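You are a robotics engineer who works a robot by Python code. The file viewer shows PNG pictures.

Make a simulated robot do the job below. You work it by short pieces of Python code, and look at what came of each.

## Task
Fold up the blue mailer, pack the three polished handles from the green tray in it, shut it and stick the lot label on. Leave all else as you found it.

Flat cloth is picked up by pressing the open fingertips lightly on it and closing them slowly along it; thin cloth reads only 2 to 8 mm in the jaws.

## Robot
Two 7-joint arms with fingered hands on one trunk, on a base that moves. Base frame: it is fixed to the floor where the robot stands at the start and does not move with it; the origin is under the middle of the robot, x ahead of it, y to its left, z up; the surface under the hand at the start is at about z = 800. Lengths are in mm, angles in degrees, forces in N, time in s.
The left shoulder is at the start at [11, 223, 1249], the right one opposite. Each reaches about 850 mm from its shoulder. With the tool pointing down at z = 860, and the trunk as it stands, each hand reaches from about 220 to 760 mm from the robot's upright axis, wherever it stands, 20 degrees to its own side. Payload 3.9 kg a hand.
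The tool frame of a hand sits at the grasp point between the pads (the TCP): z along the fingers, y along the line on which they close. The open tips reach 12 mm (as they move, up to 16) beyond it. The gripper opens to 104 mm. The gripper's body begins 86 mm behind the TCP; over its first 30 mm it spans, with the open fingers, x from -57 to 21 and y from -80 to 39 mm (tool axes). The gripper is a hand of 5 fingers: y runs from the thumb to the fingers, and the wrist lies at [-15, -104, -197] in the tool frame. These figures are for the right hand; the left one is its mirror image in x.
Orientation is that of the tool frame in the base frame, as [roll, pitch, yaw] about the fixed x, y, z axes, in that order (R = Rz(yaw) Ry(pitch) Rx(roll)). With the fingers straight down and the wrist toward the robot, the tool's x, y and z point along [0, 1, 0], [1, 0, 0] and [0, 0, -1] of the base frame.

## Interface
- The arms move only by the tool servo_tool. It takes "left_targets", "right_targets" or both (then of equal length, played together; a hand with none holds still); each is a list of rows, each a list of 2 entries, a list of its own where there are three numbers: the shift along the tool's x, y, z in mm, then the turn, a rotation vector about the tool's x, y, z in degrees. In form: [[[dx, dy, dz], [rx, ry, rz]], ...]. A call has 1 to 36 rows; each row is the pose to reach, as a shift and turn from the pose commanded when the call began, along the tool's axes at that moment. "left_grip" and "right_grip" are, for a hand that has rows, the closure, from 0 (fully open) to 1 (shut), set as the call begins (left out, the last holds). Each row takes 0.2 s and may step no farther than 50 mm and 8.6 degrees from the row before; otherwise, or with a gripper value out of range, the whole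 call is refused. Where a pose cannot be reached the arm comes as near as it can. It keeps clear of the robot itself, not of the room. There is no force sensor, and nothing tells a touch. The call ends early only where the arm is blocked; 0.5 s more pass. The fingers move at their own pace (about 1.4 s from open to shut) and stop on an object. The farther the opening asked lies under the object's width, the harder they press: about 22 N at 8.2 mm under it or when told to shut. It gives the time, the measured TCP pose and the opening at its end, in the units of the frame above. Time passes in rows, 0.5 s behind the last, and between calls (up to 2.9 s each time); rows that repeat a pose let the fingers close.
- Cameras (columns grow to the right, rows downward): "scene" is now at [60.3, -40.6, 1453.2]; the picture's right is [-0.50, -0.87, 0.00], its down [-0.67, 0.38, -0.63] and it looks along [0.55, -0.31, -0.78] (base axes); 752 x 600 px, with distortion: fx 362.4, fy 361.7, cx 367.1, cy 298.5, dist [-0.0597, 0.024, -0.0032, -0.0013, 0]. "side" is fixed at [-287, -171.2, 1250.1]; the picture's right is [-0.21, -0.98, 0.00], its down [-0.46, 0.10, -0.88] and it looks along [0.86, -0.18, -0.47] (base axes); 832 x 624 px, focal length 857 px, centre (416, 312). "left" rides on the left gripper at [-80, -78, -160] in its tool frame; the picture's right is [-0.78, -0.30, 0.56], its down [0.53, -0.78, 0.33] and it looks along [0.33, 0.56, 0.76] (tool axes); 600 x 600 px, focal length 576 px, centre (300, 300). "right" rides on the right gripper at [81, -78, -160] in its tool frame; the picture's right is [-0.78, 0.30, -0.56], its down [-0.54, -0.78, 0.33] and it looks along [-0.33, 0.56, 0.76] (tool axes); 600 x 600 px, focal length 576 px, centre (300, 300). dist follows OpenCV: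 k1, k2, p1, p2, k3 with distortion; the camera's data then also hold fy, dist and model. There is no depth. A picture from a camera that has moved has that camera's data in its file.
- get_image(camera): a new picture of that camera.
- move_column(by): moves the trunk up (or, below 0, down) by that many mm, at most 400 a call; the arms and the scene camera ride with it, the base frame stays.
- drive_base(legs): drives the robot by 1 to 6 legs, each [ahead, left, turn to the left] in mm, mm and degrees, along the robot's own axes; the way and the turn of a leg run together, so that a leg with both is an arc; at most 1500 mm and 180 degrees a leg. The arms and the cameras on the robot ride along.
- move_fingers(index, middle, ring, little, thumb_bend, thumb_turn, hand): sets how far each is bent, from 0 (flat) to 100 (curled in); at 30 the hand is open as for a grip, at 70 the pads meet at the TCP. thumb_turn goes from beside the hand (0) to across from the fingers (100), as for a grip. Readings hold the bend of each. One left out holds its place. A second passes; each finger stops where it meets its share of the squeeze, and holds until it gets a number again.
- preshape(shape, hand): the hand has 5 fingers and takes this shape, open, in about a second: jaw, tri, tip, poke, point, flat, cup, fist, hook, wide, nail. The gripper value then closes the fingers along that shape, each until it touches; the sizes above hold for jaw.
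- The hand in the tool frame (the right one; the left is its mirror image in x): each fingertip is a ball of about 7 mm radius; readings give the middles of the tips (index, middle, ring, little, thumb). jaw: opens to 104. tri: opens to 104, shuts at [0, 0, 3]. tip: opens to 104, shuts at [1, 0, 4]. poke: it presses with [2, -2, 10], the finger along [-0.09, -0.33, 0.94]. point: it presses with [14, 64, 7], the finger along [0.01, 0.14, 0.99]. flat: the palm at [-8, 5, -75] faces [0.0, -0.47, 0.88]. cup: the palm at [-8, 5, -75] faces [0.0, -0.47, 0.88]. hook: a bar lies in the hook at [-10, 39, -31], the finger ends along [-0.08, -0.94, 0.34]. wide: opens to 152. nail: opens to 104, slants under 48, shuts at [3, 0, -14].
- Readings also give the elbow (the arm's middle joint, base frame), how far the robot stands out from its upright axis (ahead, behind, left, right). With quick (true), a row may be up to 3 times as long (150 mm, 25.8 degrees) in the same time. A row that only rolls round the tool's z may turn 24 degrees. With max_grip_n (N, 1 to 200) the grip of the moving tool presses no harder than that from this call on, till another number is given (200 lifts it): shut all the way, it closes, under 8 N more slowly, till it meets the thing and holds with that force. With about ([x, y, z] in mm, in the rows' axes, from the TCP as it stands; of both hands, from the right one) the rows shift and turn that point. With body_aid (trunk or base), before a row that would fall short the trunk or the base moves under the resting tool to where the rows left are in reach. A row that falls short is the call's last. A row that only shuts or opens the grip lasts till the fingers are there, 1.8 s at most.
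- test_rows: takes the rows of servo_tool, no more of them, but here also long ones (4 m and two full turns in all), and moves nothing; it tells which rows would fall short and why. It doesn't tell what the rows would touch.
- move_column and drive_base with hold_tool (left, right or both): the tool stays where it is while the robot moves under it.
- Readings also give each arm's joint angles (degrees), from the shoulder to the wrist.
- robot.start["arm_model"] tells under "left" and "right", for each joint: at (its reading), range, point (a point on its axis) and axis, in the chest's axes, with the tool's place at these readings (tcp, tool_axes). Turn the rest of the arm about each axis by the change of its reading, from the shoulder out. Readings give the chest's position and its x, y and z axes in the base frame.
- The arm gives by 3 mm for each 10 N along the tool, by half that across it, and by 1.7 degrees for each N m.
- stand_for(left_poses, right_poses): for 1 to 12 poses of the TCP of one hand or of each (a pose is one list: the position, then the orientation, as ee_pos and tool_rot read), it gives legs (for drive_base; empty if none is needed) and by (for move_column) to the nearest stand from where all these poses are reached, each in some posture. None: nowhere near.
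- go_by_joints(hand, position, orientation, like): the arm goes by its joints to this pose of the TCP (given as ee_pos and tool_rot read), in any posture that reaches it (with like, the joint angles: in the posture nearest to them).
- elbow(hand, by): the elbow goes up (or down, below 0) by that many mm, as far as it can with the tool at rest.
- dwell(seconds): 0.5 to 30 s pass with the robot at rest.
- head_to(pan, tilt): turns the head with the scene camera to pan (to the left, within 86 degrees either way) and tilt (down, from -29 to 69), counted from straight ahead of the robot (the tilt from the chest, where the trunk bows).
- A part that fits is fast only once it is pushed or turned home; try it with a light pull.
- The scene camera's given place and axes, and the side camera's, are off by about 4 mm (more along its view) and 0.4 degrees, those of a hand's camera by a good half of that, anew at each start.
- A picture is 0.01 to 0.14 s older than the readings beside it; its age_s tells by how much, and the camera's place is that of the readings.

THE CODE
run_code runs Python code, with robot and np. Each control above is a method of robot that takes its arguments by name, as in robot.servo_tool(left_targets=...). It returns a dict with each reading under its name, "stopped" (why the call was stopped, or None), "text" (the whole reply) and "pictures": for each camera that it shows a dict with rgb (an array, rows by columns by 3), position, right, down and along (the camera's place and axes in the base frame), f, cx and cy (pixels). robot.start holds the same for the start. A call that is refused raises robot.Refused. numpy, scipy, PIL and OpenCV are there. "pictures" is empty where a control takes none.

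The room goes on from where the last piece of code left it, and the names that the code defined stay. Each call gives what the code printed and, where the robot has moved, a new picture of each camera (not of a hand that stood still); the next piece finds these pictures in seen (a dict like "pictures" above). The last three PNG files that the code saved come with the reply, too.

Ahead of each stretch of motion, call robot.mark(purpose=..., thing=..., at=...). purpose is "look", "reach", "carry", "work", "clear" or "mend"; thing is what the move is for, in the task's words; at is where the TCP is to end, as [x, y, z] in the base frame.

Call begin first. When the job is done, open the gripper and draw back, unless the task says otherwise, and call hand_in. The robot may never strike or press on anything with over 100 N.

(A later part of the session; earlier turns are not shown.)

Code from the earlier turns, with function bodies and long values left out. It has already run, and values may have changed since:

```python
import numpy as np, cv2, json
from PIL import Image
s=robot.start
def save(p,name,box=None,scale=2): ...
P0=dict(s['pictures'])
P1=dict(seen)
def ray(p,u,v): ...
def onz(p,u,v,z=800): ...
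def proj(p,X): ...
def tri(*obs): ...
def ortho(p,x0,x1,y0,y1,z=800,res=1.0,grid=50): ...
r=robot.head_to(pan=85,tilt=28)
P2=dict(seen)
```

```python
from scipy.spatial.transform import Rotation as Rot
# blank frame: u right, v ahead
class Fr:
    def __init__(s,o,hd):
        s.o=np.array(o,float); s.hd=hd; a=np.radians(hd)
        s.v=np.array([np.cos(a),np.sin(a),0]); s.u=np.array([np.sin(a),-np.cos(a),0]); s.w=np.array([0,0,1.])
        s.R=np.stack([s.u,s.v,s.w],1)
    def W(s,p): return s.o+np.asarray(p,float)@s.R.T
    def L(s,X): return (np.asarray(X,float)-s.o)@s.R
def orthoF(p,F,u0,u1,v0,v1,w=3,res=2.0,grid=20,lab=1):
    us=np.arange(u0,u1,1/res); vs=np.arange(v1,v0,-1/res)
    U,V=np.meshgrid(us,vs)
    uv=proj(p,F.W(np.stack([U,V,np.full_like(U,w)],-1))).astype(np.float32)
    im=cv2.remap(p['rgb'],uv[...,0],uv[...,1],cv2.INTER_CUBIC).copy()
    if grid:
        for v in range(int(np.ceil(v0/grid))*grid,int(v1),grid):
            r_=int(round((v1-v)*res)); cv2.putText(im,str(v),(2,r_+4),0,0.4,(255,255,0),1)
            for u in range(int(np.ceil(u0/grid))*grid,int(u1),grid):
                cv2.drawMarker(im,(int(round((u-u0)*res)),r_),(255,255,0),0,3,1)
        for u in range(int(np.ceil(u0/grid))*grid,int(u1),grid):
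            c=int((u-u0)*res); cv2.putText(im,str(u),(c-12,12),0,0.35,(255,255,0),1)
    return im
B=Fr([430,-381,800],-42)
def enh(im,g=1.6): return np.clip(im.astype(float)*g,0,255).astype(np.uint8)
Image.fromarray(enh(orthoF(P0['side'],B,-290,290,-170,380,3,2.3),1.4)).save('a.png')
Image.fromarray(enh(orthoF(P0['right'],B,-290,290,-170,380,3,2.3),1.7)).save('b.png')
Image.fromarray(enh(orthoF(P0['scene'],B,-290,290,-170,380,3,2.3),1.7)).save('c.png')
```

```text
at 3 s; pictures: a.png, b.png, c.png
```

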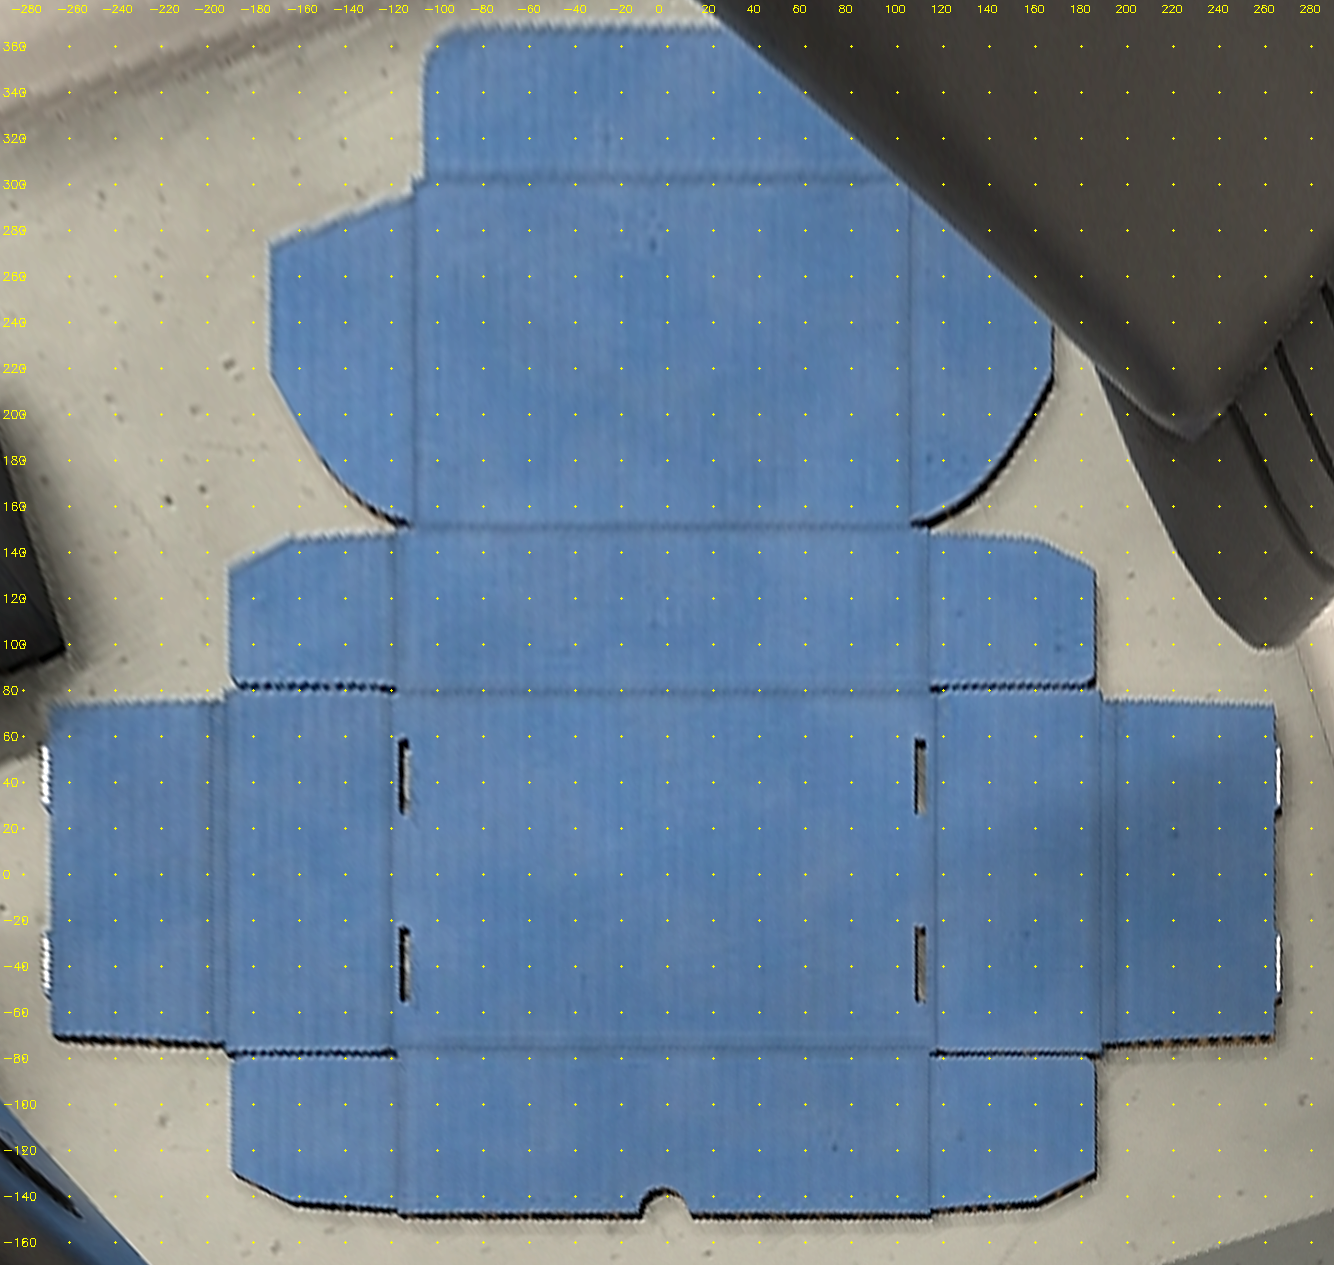

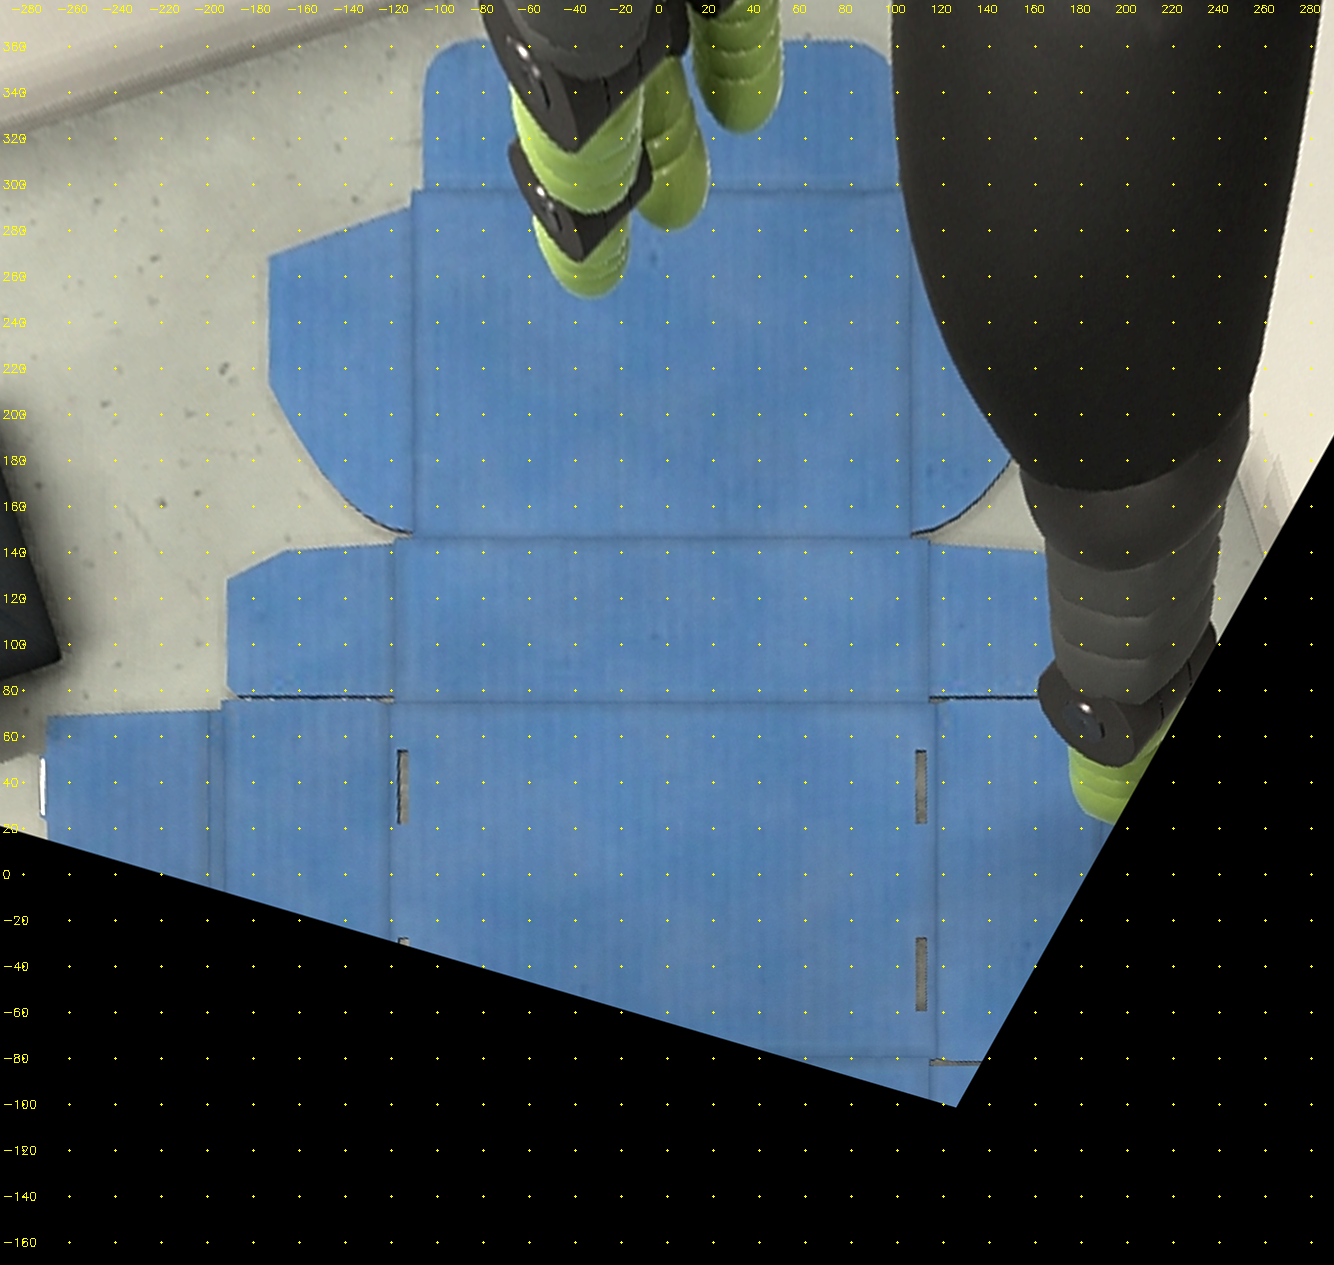

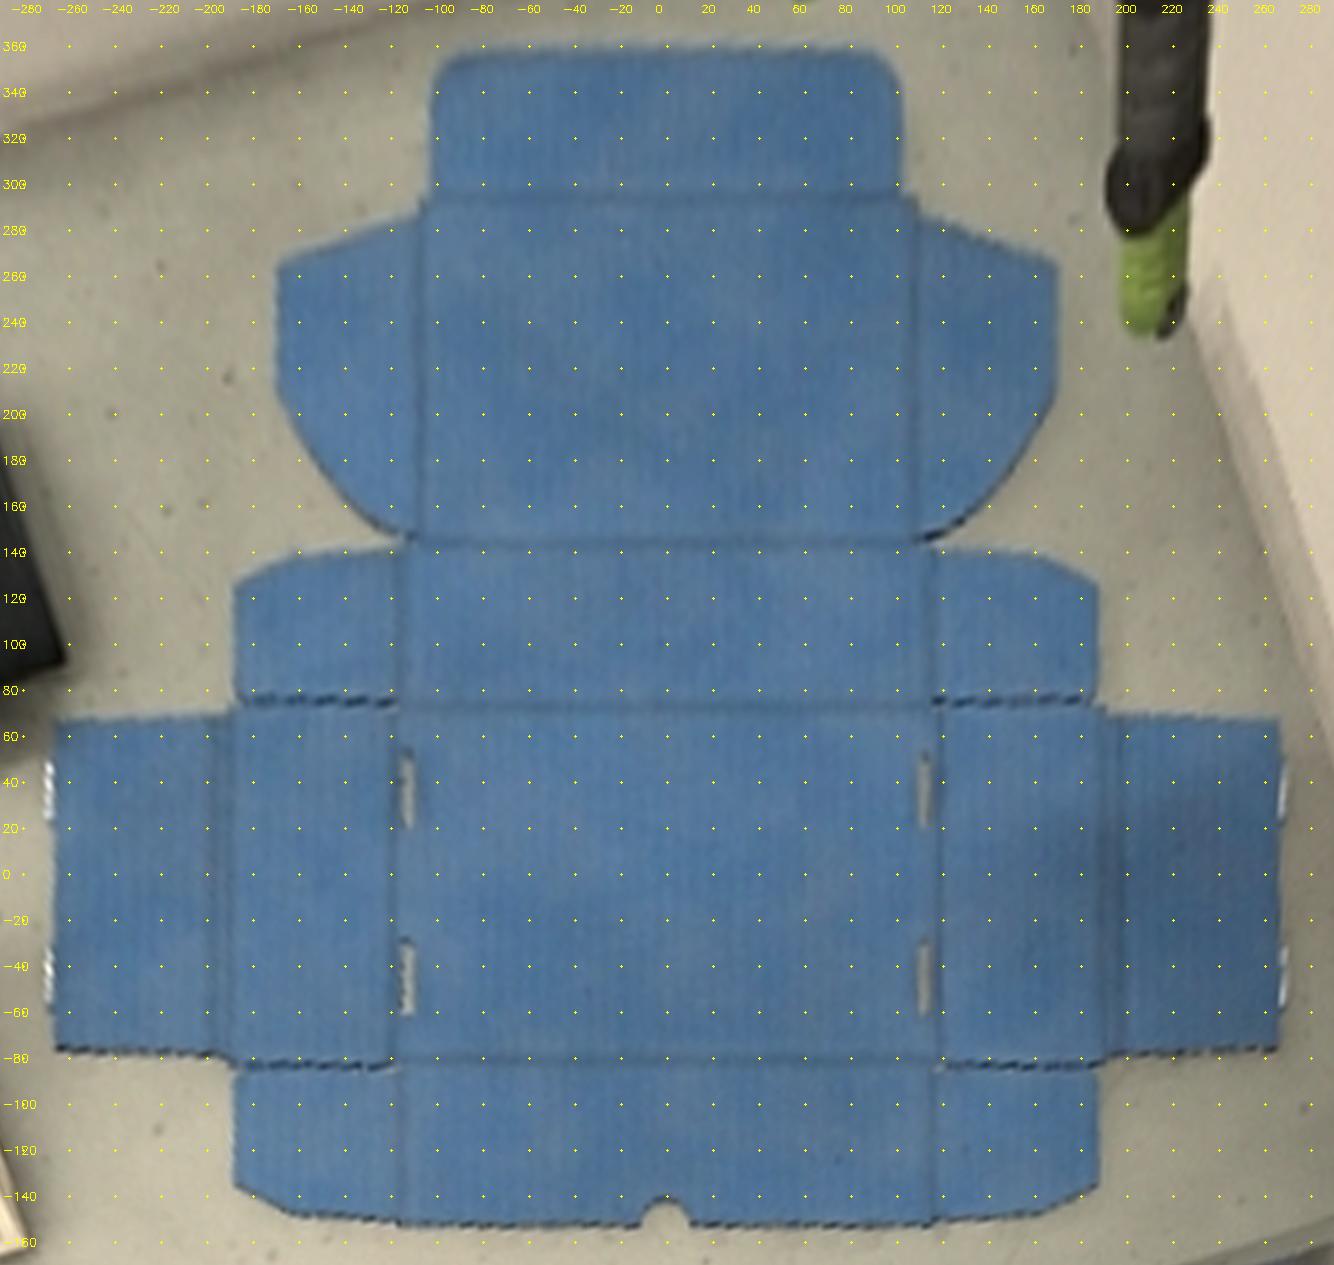

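```python
from scipy.optimize import least_squares
B=Fr(B.W([-1,-2,0]),-42)
AM=s['arm_model']
def rotm(ax,deg): return Rot.from_rotvec(np.asarray(ax,float)/np.linalg.norm(ax)*np.radians(deg)).as_matrix()
def fk_chest(h,q):
    m=AM[h]; R=np.eye(3); t=np.zeros(3); pts=[]
    for i in range(7):
        p=np.array(m['point'][i]); Ri=rotm(m['axis'][i],q[i]-m['at'][i])
        pts.append(R@p+t)
        t=R@(p-Ri@p)+t; R=R@Ri
    return R@np.array(m['tcp'])+t, R@np.array(m['tool_axes']).T, pts
def chest_of(r): return np.array(r['chest position']),np.array(r['chest axes']).T
def fk(h,q,ch):
    p,R,pts=fk_chest(h,q); return ch[0]+ch[1]@p, ch[1]@R, [ch[0]+ch[1]@x for x in pts]
for h in ('left','right'):
    p,R,pts=fk(h,s[h+'_joint angles'],chest_of(s)); print(h,p.round(1),s[h+'_ee_pos'],np.round(pts,0).tolist())
print(B.o, 'robot in blank frame',B.L([0,0,800]))
T=Fr([0,0,800],-23.5)
# sheet corners
for nm,a,b in [('sheet FR',(274.5,349.5),(550,433)),('sheet FL',(70,363.5),(418,299)),('sheet TR',(243,201),(674,308)),('sheet TL',(11,215.5),(483.5,190.5))]:
    X,e=tri((P0['scene'],*a),(P1['scene'],*b)); print(nm,X.round(),e, onz(P0['scene'],*a).round())
# left camera + scene for sheet's top right
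print(B.L(onz(P0['scene'],274.5,349.5)),B.L(onz(P0['scene'],70,363.5)))
print('disp',[B.L(onz(P0['side'],*uv)).round() for uv in [(226,257),(317,264),(341,231)]])
print('label',[ (B.L(tri((P0['side'],*a),(P0['scene'],*b))[0]).round(),tri((P0['side'],*a),(P0['scene'],*b))[1]) for a,b in [((225,213),(272,256.5)),((287.5,217.5),(306,254.5)),((316.5,184),(306.7,222)),((260,180.5),(275.5,223.5))]])
print('table corner',B.L(onz(P0['side'],820,557)),T.L(onz(P0['side'],820,557)),T.L(onz(P0['side'],180,467)))
# heights of slots
for a,b,c in [((594,357),(468.3,302.7),None)]: pass
save(P0['left'],'a.png',None,2)
save(P0['right'],'b.png',(280,180,480,350),6)
save(P0['scene'],'c.png',(430,120,590,270),7)
```

```text
left [ 502.8   -5.2 1020.1] [504.7, -7.0, 1019.1] [[11.0, 153.0, 1249.0], [11.0, 223.0, 1249.0], [104.0, 253.0, 1238.0], [327.0, 304.0, 1214.0], [363.0, 212.0, 1214.0], [399.0, 10.0, 1218.0], [432.0, 10.0, 1174.0]]
right [ 349.4 -409.9 1092.7] [350.8, -412.3, 1091.3] [[11.0, -154.0, 1249.0], [11.0, -223.0, 1249.0], [26.0, -295.0, 1184.0], [75.0, -471.0, 1043.0], [137.0, -467.0, 1119.0], [245.0, -425.0, 1290.0], [278.0, -425.0, 1246.0]]
[ 429.18284096 -378.91859396  800.        ] robot in blank frame [   5.58798223 -572.49103598    0.        ]
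sheet FR [480. -66. 827.] [1.0, 1.0] [497. -67. 800.]
sheet FL [653. 307. 820.] [0.4, 0.4] [672. 319. 800.]
sheet TR [ 550. -104. 1124.] [0.3, 0.3] [1032. -167.  800.]
sheet TL [ 800.  252. 1068.] [0.5, 0.5] [1312.  455.  800.]
[-276.72419577 -158.32420888    0.        ] [-681.02422726 -286.17403616    0.        ]
disp [array([-376.,   66.,    0.]), array([-264.,  106.,    0.]), array([-298.,  209.,    0.])]
label [(array([-339.,   32.,   78.]), [1.7, 1.7]), (array([-265.,   54.,   79.]), [2.2, 2.2]), (array([-300.,  160.,   81.]), [1.0, 1.0]), (array([-375.,  141.,   78.]), [0.7, 0.7])]
table corner [ 347.41617797 -122.52230506    0.        ] [466.94093759 318.25231343   0.        ] [-33.25007249 322.90209707   0.        ]
at 3 s; pictures: a.png, b.png, c.png
```

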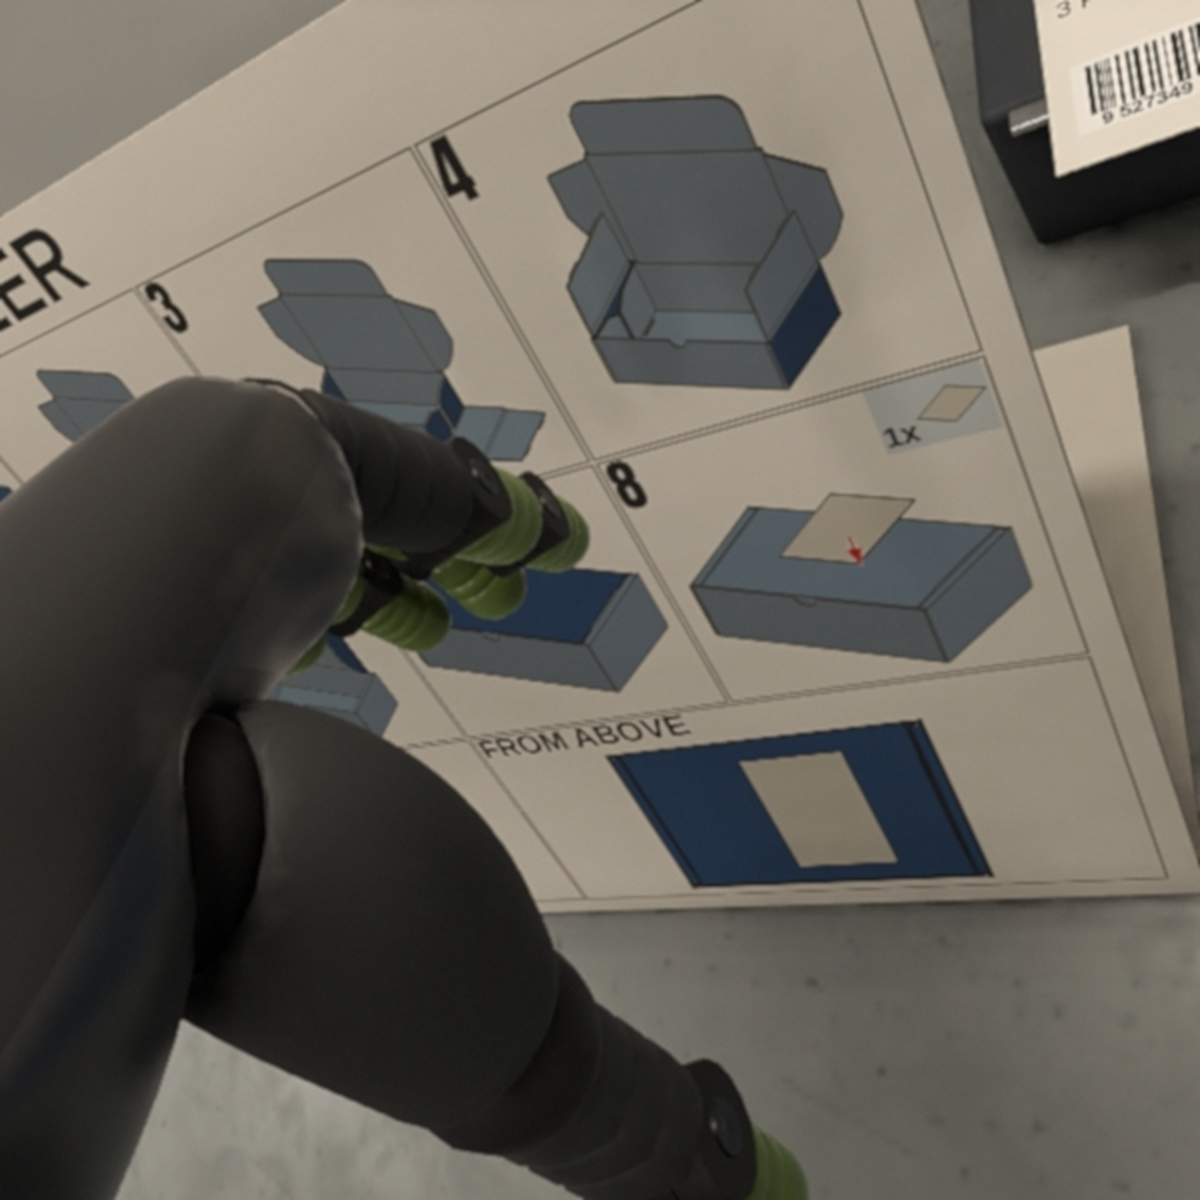

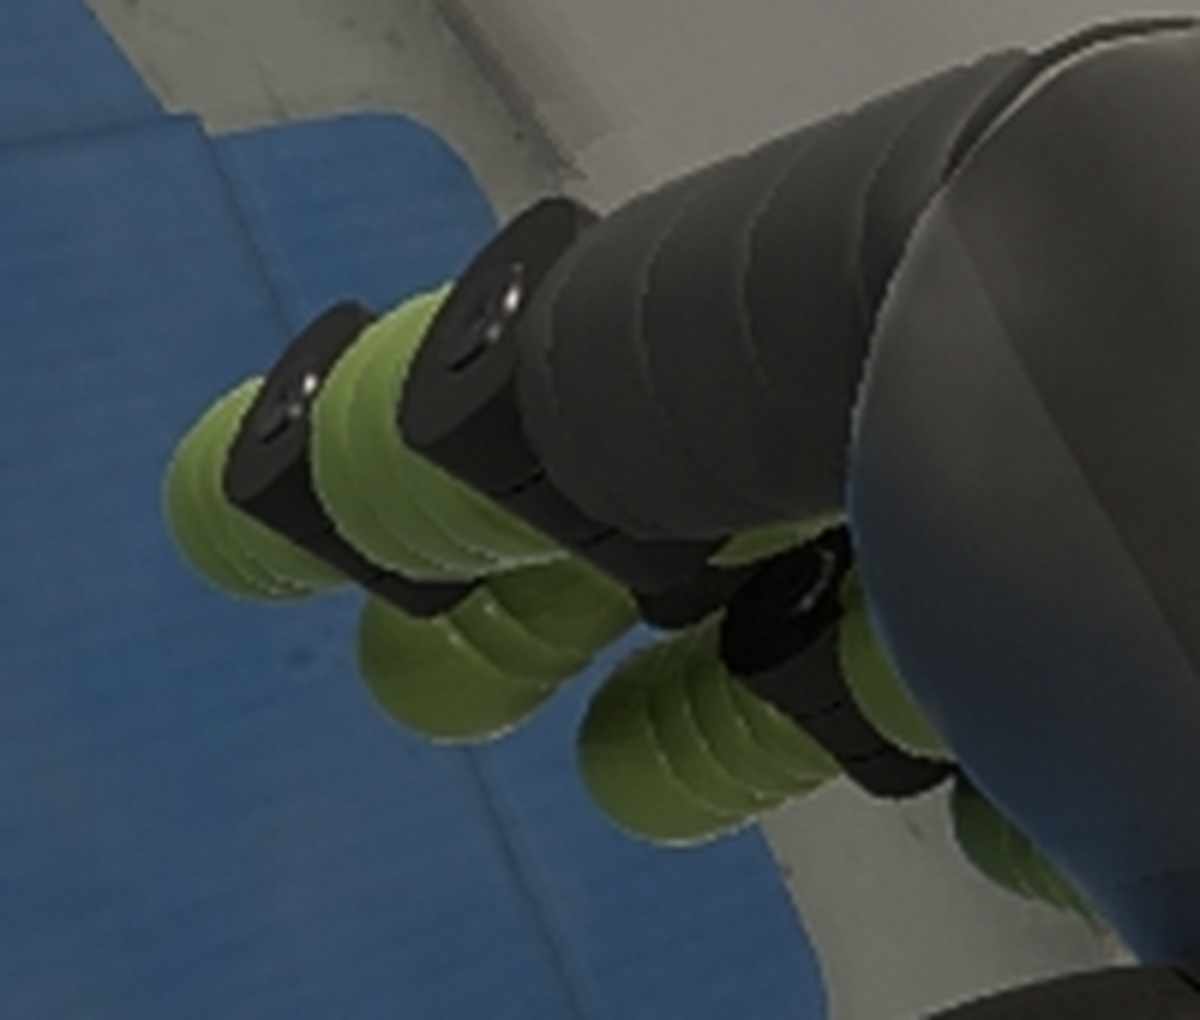

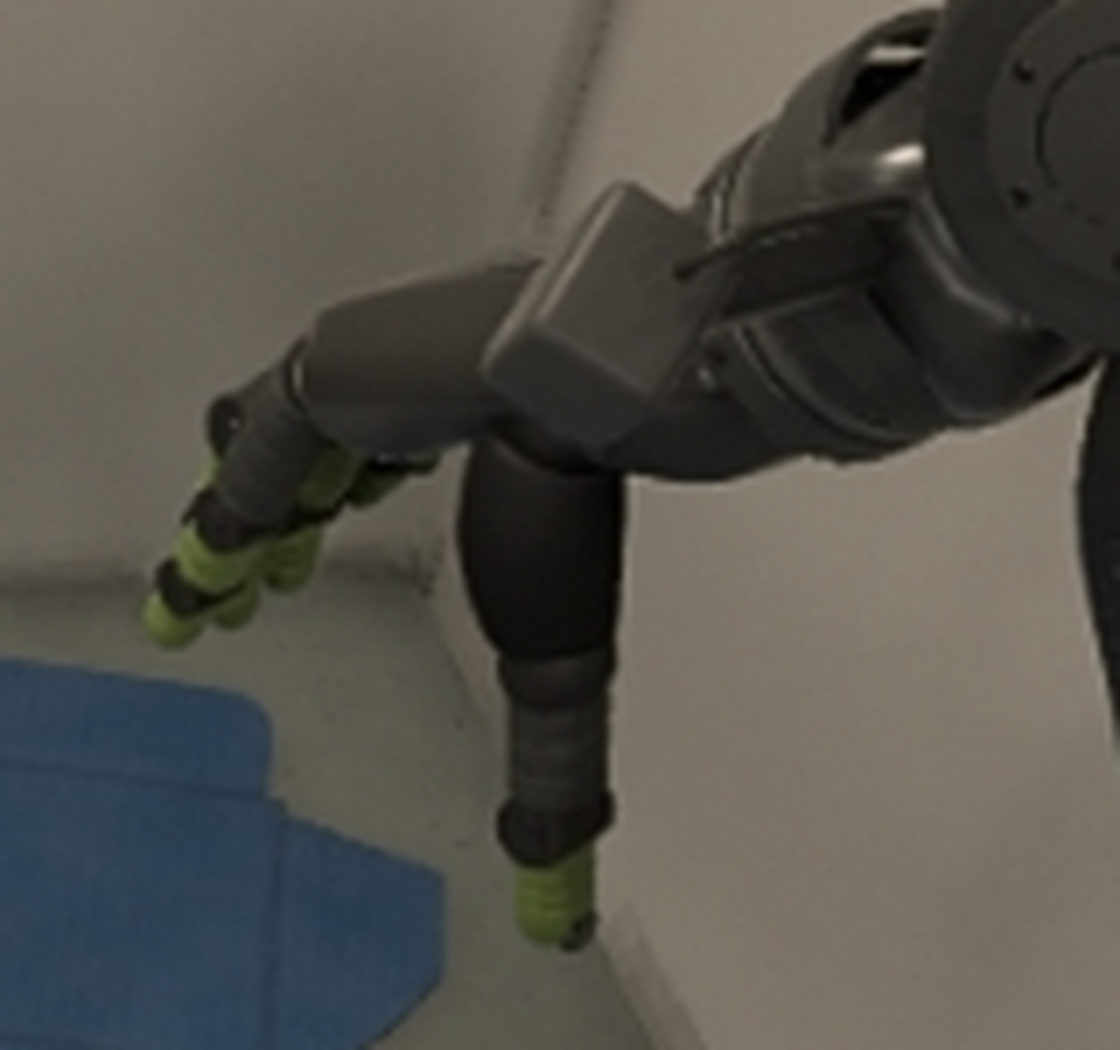

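```python
from scipy.spatial.transform import Slerp
def Rrpy(rpy): return Rot.from_euler('xyz',rpy,degrees=True).as_matrix()
def rpy(R): return Rot.from_matrix(R).as_euler('xyz',degrees=True)
def Rx(a): return rotm([1,0,0],a)
def Ry(a): return rotm([0,1,0],a)
def Rz(a): return rotm([0,0,1],a)
R0L=np.array([[-1,0,0],[0,1,0],[0,0,-1.]])
def ori(F,psi=0,tau=0,rho=0):
    # psi: yaw to the left; tau>0 index side lower; rho: turn about tool y (after yaw, before tilt)
    return F.R@Rz(psi)@R0L@Ry(rho)@Rx(tau)
last=dict(r)
CMD={}
def meas(h,r=None):
    r=r or last; return np.array(r[h+'_ee_pos'],float),Rrpy(r[h+'_tool_rot'])
def sync(hs=('left','right')):
    for h in hs: CMD[h]=meas(h)
sync()
def tips(h,r=None):
    r=r or last; p,R=meas(h,r); return p+np.array(r[h+'_fingertips'])@R.T
def ang(Ra,Rb): return np.degrees(np.linalg.norm(Rot.from_matrix(Ra.T@Rb).as_rotvec()))
def path(start,wps,step=40,astep=7.5,ease=True,n=None,smooth=0.0):
    # poses along a polyline of waypoints, evenly timed, eased at both ends
    P=[start]+list(wps)
    c=[max(np.linalg.norm(P[i+1][0]-P[i][0])/step,ang(P[i][1],P[i+1][1])/astep,1e-6) for i in range(len(P)-1)]
    S=np.concatenate([[0],np.cumsum(c)]); tot=S[-1]
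    N=n or max(1,int(np.ceil(tot+(1.2 if ease and tot>1.5 else 0))))
    w=np.ones(N)
    if ease and N>2: w[0]=0.5; w[-1]=0.4
    ts=np.cumsum(w)/w.sum()*tot
    sl=Slerp(S,Rot.from_matrix([p[1] for p in P])); Pp=np.array([p[0] for p in P])
    def at(t): return np.array([np.interp(t,S,Pp[:,k]) for k in range(3)])
    out=[]
    for t in ts:
        t=min(t,tot); d=min(smooth,t,tot-t)
        pos=np.mean([at(t+x*d) for x in (-1,-.5,0,.5,1)],0) if d>0 else at(t)
        out.append((pos,sl(t).as_matrix()))
    return out
def rows_of(h,poses):
    p0,R0=CMD[h]
    return [[(R0.T@(p-p0)).round(2).tolist(),np.degrees(Rot.from_matrix(R0.T@R).as_rotvec()).round(3).tolist()] for p,R in poses]
def pad(a,n): return a+[a[-1]]*(n-len(a))
def report(hs=('left','right')):
    for h in hs:
        p,R=meas(h); e=p-CMD[h][0]
        print(h,'B',B.L(p).round(1),'err',(e@B.R).round(1),'aerr %.1f'%ang(R,CMD[h][1]),'gap',last[h+'_finger_gap'],'q',last[h+'_joint angles'],'elbowT',T.L(last[h+'_elbow']).round())
def go(left=None,right=None,quiet=False,**kw):
    global last
    n=max(len(left or []),len(right or []))
    L={h:pad(list(x),n) for h,x in (('left',left),('right',right)) if x}
    k=int(np.ceil(n/36)); cuts=[round(i*n/k) for i in range(k+1)]
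    for a,b in zip(cuts,cuts[1:]):
        args={h+'_targets':rows_of(h,x[a:b]) for h,x in L.items()}
        r=robot.servo_tool(**args,**kw); last=r
        if r['stopped']:
            print('STOPPED',r['stopped']); print(r['text']); sync(L.keys()); return r
        for h,x in L.items(): CMD[h]=x[b-1]
    if not quiet: report(L.keys())
    return r
def test(left=None,right=None):
    n=max(len(left or []),len(right or []))
    args={h+'_targets':rows_of(h,pad(list(x),n)) for h,x in (('left',left),('right',right)) if x}
    r=robot.test_rows(**args); print(r['text']); return r
def mark(purpose,thing,at): robot.mark(purpose=purpose,thing=thing,at=[float(round(x,1)) for x in at])
W0=Fr([0,0,800],0)
Lp=path(CMD['left'],[(np.array([440,-10,1075.]),ori(W0,-55,0))])
Rp=path(CMD['right'],[(np.array([300,-240,1070.]),ori(W0,0,-10))],n=len(Lp))
print(len(Lp)); _=test(Lp,Rp)
```

```text
9
right hand would fall short: row 5, 6, 7, 8, 9 (row 5: joint 4 at its end (1 is at the shoulder); short by 21.0 mm and 1.0 degrees; the last pose is in reach with the trunk moved by -200.0 mm; with body_aid the robot looks for a place from which the rows are in reach)
left fingertips at the last pose, as now bent (base frame): [[467.0, -60.0, 1074.0], [481.0, -51.0, 1073.0], [496.0, -43.0, 1077.0], [506.0, -31.0, 1096.0], [405.0, 39.0, 1075.0]]
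right fingertips at the last pose, as now bent (base frame): [[356.0, -233.0, 1078.0], [358.0, -250.0, 1077.0], [357.0, -267.0, 1081.0], [352.0, -281.0, 1099.0], [241.0, -239.0, 1058.0]]
at 3 s; pictures: scene, side
```

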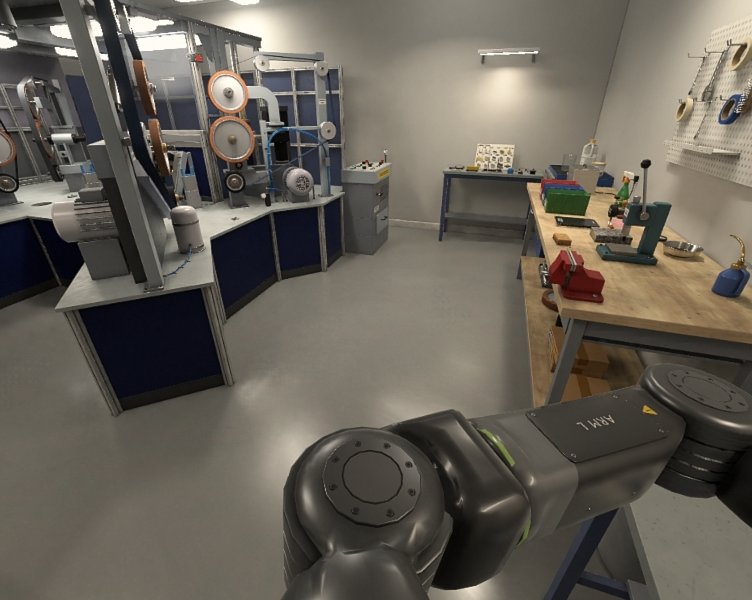

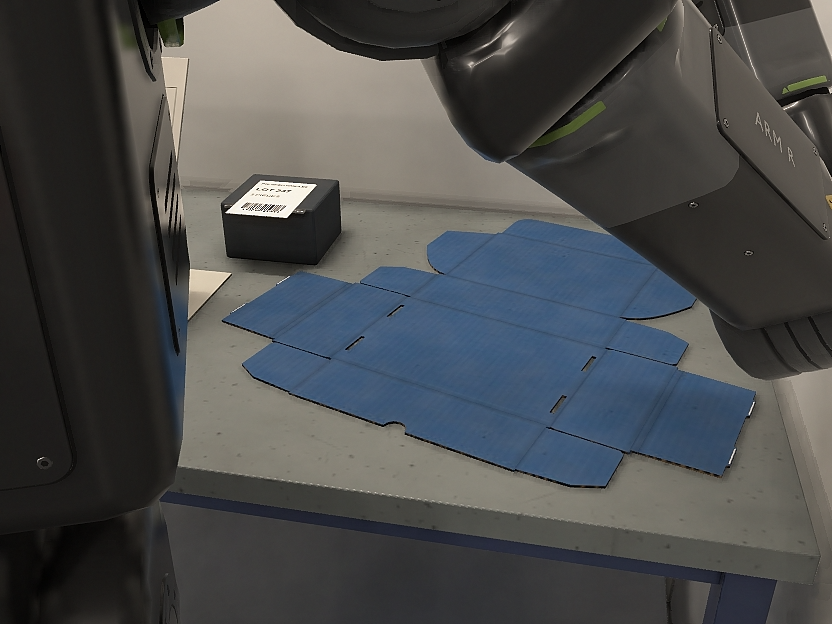

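```python
Lp=path(CMD['left'],[(np.array([450,-10,1060.]),ori(W0,-55,0))])
Rp=path(CMD['right'],[(np.array([375,-235,1020.]),ori(W0,0,-15))],n=len(Lp))
t=test(Lp,Rp)
if 'short' not in t['text']:
    mark('reach','blue mailer',Lp[-1][0])
    go(Lp,Rp)
    last=robot.head_to(pan=-18,tilt=42)
    print(last['stands out'])
```

```text
right hand would fall short: row 7, 8, 9 (row 7: joint 4 at its end (1 is at the shoulder); short by 25.0 mm and 2.0 degrees; the last pose is in reach with the trunk moved by -250.0 mm; with body_aid the robot looks for a place from which the rows are in reach)
left fingertips at the last pose, as now bent (base frame): [[477.0, -60.0, 1059.0], [491.0, -51.0, 1058.0], [506.0, -43.0, 1062.0], [516.0, -31.0, 1081.0], [415.0, 39.0, 1060.0]]
right fingertips at the last pose, as now bent (base frame): [[431.0, -228.0, 1033.0], [432.0, -245.0, 1032.0], [431.0, -262.0, 1036.0], [424.0, -277.0, 1054.0], [318.0, -234.0, 1003.0]]
at 3 s; pictures: scene, side
```

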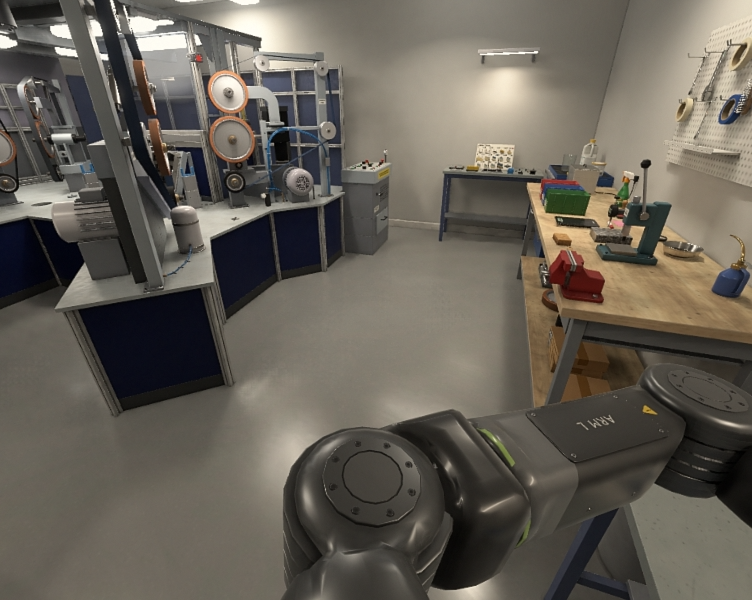

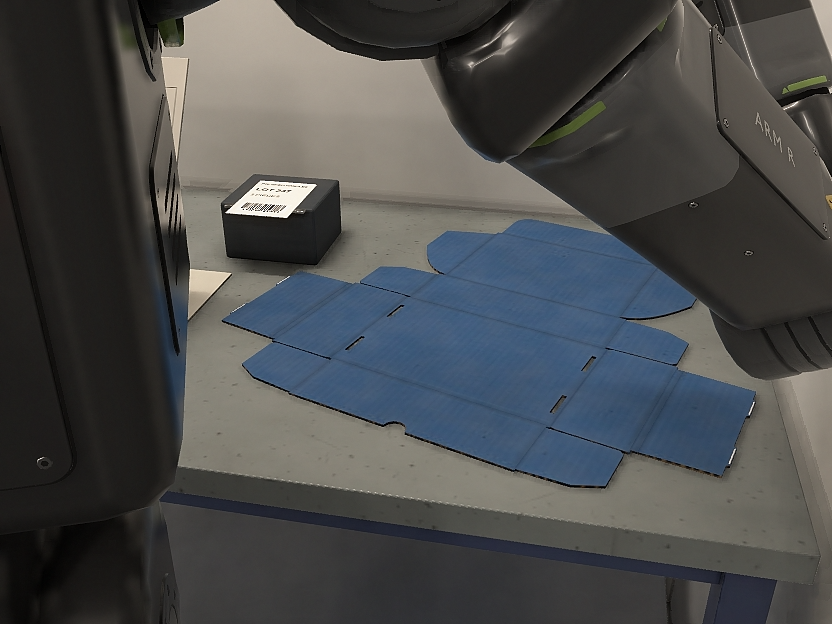

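```python
for q4 in (2,30,60,90,120,130,140,144):
    q=list(AM['right']['at']); q[3]=q4; pts=fk_chest('right',q)[2]; print(q4,np.linalg.norm(pts[5]-pts[1]).round())
Rp=path(CMD['right'],[(np.array([430,-235,1010.]),ori(W0,0,-10))],n=len(Lp))
t=test(Lp,Rp)
if 'short' not in t['text']:
    mark('reach','blue mailer',Lp[-1][0])
    go(Lp,Rp)
    last=robot.head_to(pan=-10,tilt=42)
    print(last['stands out'])
```

```text
2 631.0
30 619.0
60 566.0
90 474.0
120 350.0
130 303.0
140 254.0
144 234.0
every row is in reach
left fingertips at the last pose, as now bent (base frame): [[477.0, -60.0, 1059.0], [491.0, -51.0, 1058.0], [506.0, -43.0, 1062.0], [516.0, -31.0, 1081.0], [415.0, 39.0, 1060.0]]
right fingertips at the last pose, as now bent (base frame): [[487.0, -228.0, 1018.0], [488.0, -245.0, 1017.0], [487.0, -262.0, 1021.0], [482.0, -277.0, 1040.0], [371.0, -234.0, 998.0]]
STOPPED stopped in row 3 (right hand): the arm was blocked; the commanded pose is now the measured one
clock: 4.3
left_ee_pos: [497.8, -7.4, 1024.5]
left_tool_rot: [-179.7, -0.3, 84.2]
left_finger_gap: 103.6
left_shape: jaw
left_bend: [30.0, 30.0, 30.0, 30.0, 30.0, 97.0]
left_fingertips: [[-5.9, 58.0, 2.9], [10.9, 59.5, 3.8], [27.2, 60.2, 0.2], [42.7, 56.7, -19.8], [0.7, -59.4, 2.0]]
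left_joint angles: [84.1, 19.3, -87.3, 100.0, 48.8, -82.5, 76.4]
left_elbow: [327.4, 310.9, 1215.7]
right_ee_pos: [357.7, -394.5, 1082.5]
right_tool_rot: [179.6, 0.0, 90.0]
right_finger_gap: 103.8
right_shape: jaw
right_bend: [30.0, 30.0, 30.0, 30.0, 30.0, 97.0]
right_fingertips: [[6.8, 58.6, 3.3], [-11.0, 58.9, 3.8], [-28.5, 59.0, 0.3], [-42.4, 57.5, -18.9], [-0.3, -58.7, 2.2]]
right_joint angles: [10.0, 50.6, 24.1, 129.9, 57.1, -104.4, 17.7]
right_elbow: [62.9, -480.7, 1053.0]
left joints allow a turn about the tool's z of: [160.0, -130.0]
right joints allow a turn about the tool's z of: [50.0, -200.0]
trunk travel left (down, up): [-363.0, 28.0]
robot x, y, heading: [-0.3, 1.3, 0.2]
stands out: [575.0, 324.0, 367.0, 559.0]
chest position: [-27.9, -1.8, 1248.6]
chest axes: [[1.0, -0.0001, -0.0048], [0.0001, 1.0, 0.0014], [0.0048, -0.0014, 1.0]]
head pan, tilt: [84.9, 28.0]
stopped in row 3 (right hand): the arm was blocked; the commanded pose is now the measured one
[575.0, 324.0, 368.0, 559.0]
at 6 s; pictures: scene, right, left, side
```

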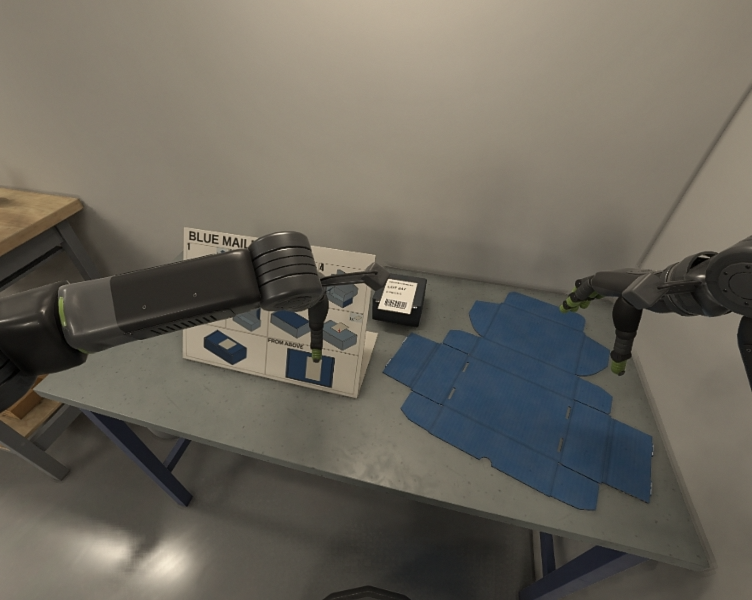

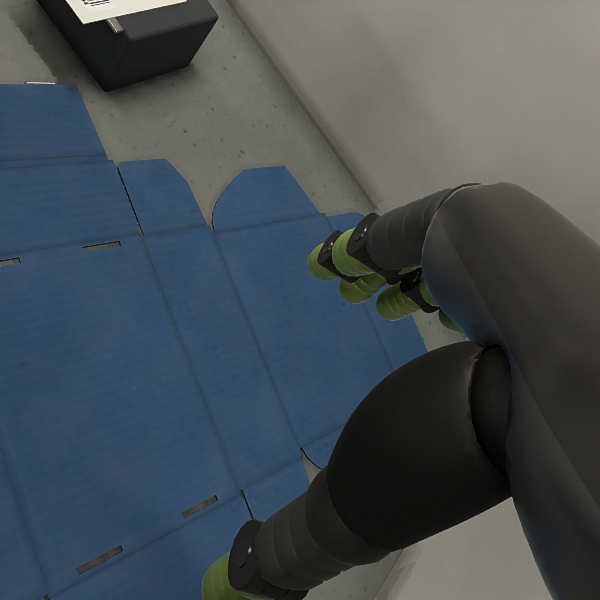

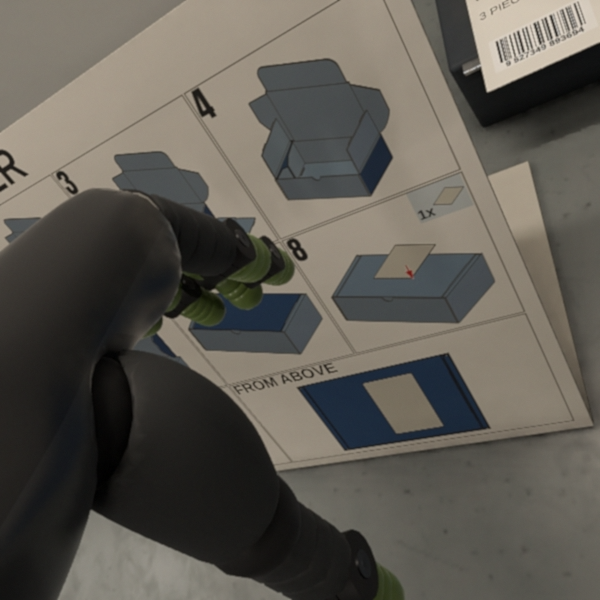

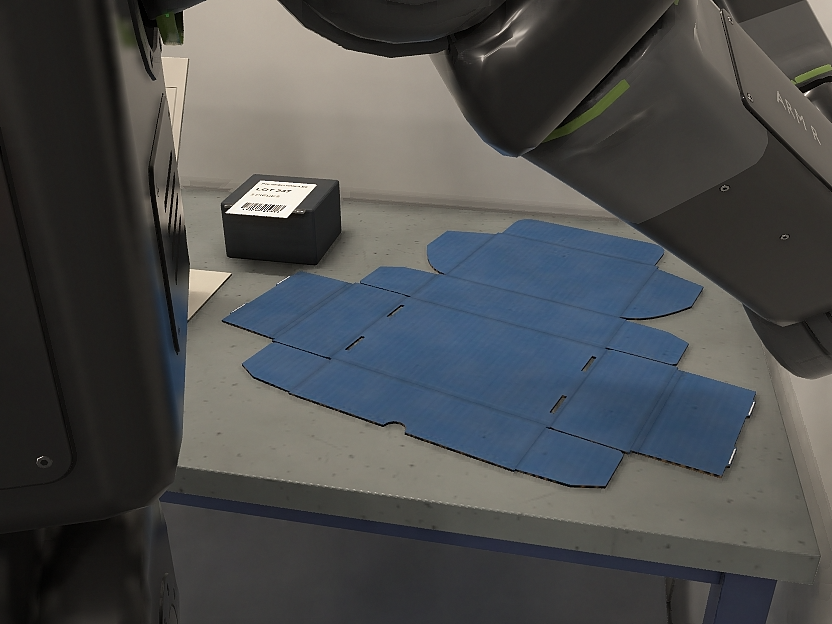

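```python
P3=dict(seen)
def drive(legs,**kw):
    global last
    last=robot.drive_base(legs=legs,**kw); sync()
    print('drive',last['stopped'],last['robot x, y, heading'],'T',T.L(last['robot x, y, heading'][:2]+[800]).round(),last['stands out'])
mark('mend','blue mailer',[546,103,1024])
drive([[48,110,0]])
d=np.array(last['robot x, y, heading'][:2]+[0])
Lp=path(CMD['left'],[(np.array([450,-10,1060.])+d,ori(W0,-55,0))])
Rp=path(CMD['right'],[(np.array([430,-235,1010.])+d,ori(W0,0,-10))],n=len(Lp))
t=test(Lp,Rp)
if 'short' not in t['text']:
    mark('reach','blue mailer',Lp[-1][0])
    go(Lp,Rp)
    print(last['stands out'],last['right_elbow'])
```

```text
drive None [47.2, 107.7, 0.3] T [-118.    0.    0.] [575.0, 324.0, 367.0, 559.0]
every row is in reach
left fingertips at the last pose, as now bent (base frame): [[526.0, 48.0, 1058.0], [540.0, 57.0, 1057.0], [555.0, 66.0, 1061.0], [565.0, 77.0, 1080.0], [464.0, 147.0, 1059.0]]
right fingertips at the last pose, as now bent (base frame): [[534.0, -121.0, 1019.0], [535.0, -138.0, 1018.0], [534.0, -155.0, 1022.0], [529.0, -169.0, 1040.0], [418.0, -126.0, 1000.0]]
left B [-400.1 -269.7  262.2] err [-0.4 -1.3  2.2] aerr 0.4 gap 103.6 q [86.1, 30.2, -83.1, 105.8, 73.8, -60.7, 23.5] elbowT [-580.  133.  429.]
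right B [-217.6 -133.5  210.9] err [ 1.5 -0.8  0.9] aerr 0.2 gap 103.8 q [19.1, 37.5, -15.2, 133.6, 23.2, -93.0, 35.0] elbowT [217. 272. 207.]
[527.0, 325.0, 434.0, 494.0] [163.1, -308.0, 1007.3]
at 11 s; pictures: scene, right, left, side
```

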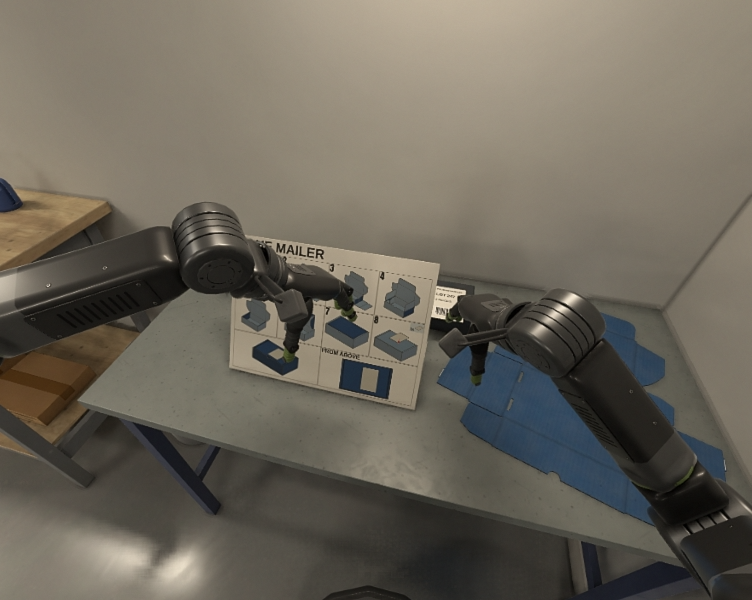

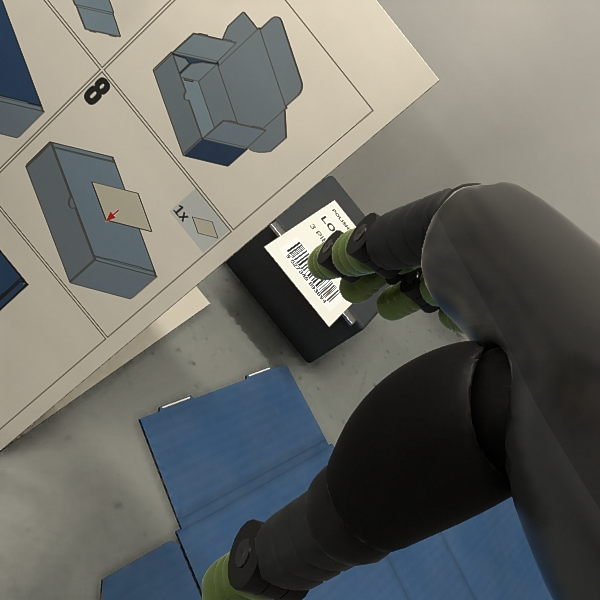

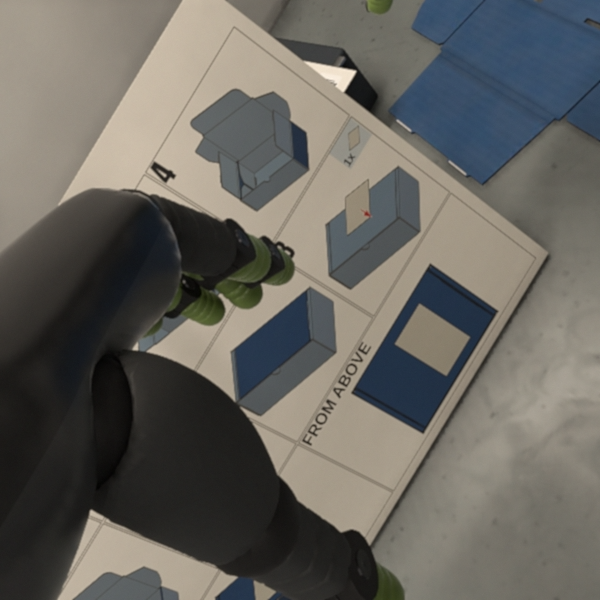

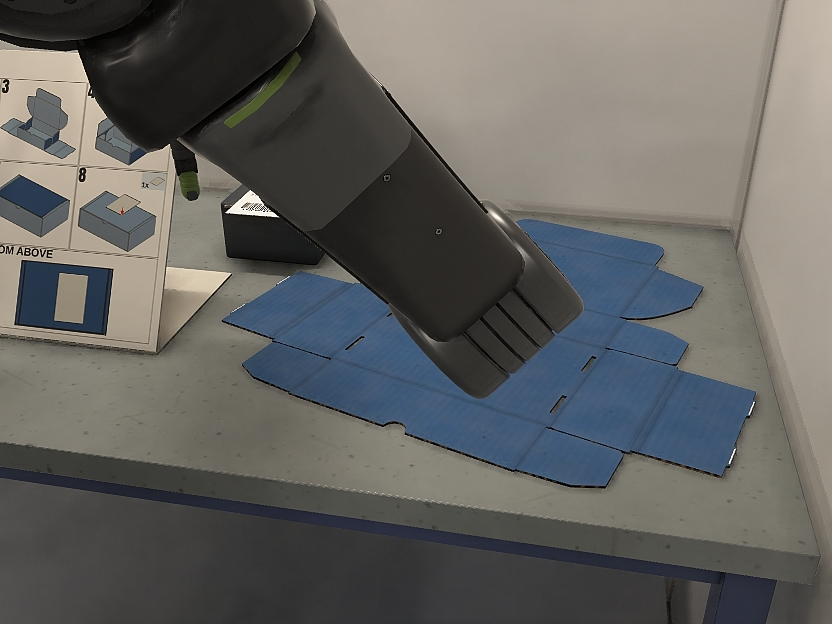

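```python
P4=dict(seen)
X,e=tri((P4['right'],439,79),(P4['scene'],439,264)); print('sheet top right T',T.L(X).round(),e)
X2,e=tri((P4['left'],548,256),(P4['scene'],415,408),(P4['side'],157,353)); print('sheet bottom right T',T.L(X2).round(),e)
# blank corners: left inner panel near corner
X3,e=tri((P4['left'],483,183),(P4['right'],139.5,420),(P4['side'],222.5,320.5),(P4['scene'],437.5,383)); print(B.L(X3).round(1),e)
print('left tips T',T.L(tips('left')).round())
if T.L(X)[1]>585:
    mark('reach','blue mailer',[451,-199,1060])
    drive([[61,-2,-38]])
    last=robot.head_to(pan=-12,tilt=48)
    print(last['right_elbow'],T.L(last['right_elbow']))
```

```text
sheet top right T [-133.  623.  271.] [1.3, 1.3]
sheet bottom right T [-134.  481.    4.] [4.4, 2.2, 2.5]
[-262.4  -72.8    3.5] [1.8, 2.3, 2.3, 2.1]
left tips T [[-254.  462.  260.]
 [-267.  472.  259.]
 [-281.  481.  262.]
 [-296.  486.  282.]
 [-320.  365.  260.]]
drive None [99.6, 90.4, -37.5] T [-123.   55.    0.] [527.0, 325.0, 433.0, 495.0]
[-58.8, -314.0, 1006.2] [311.40330861  71.28407527 206.2       ]
at 15 s; pictures: scene, right, left, side
```

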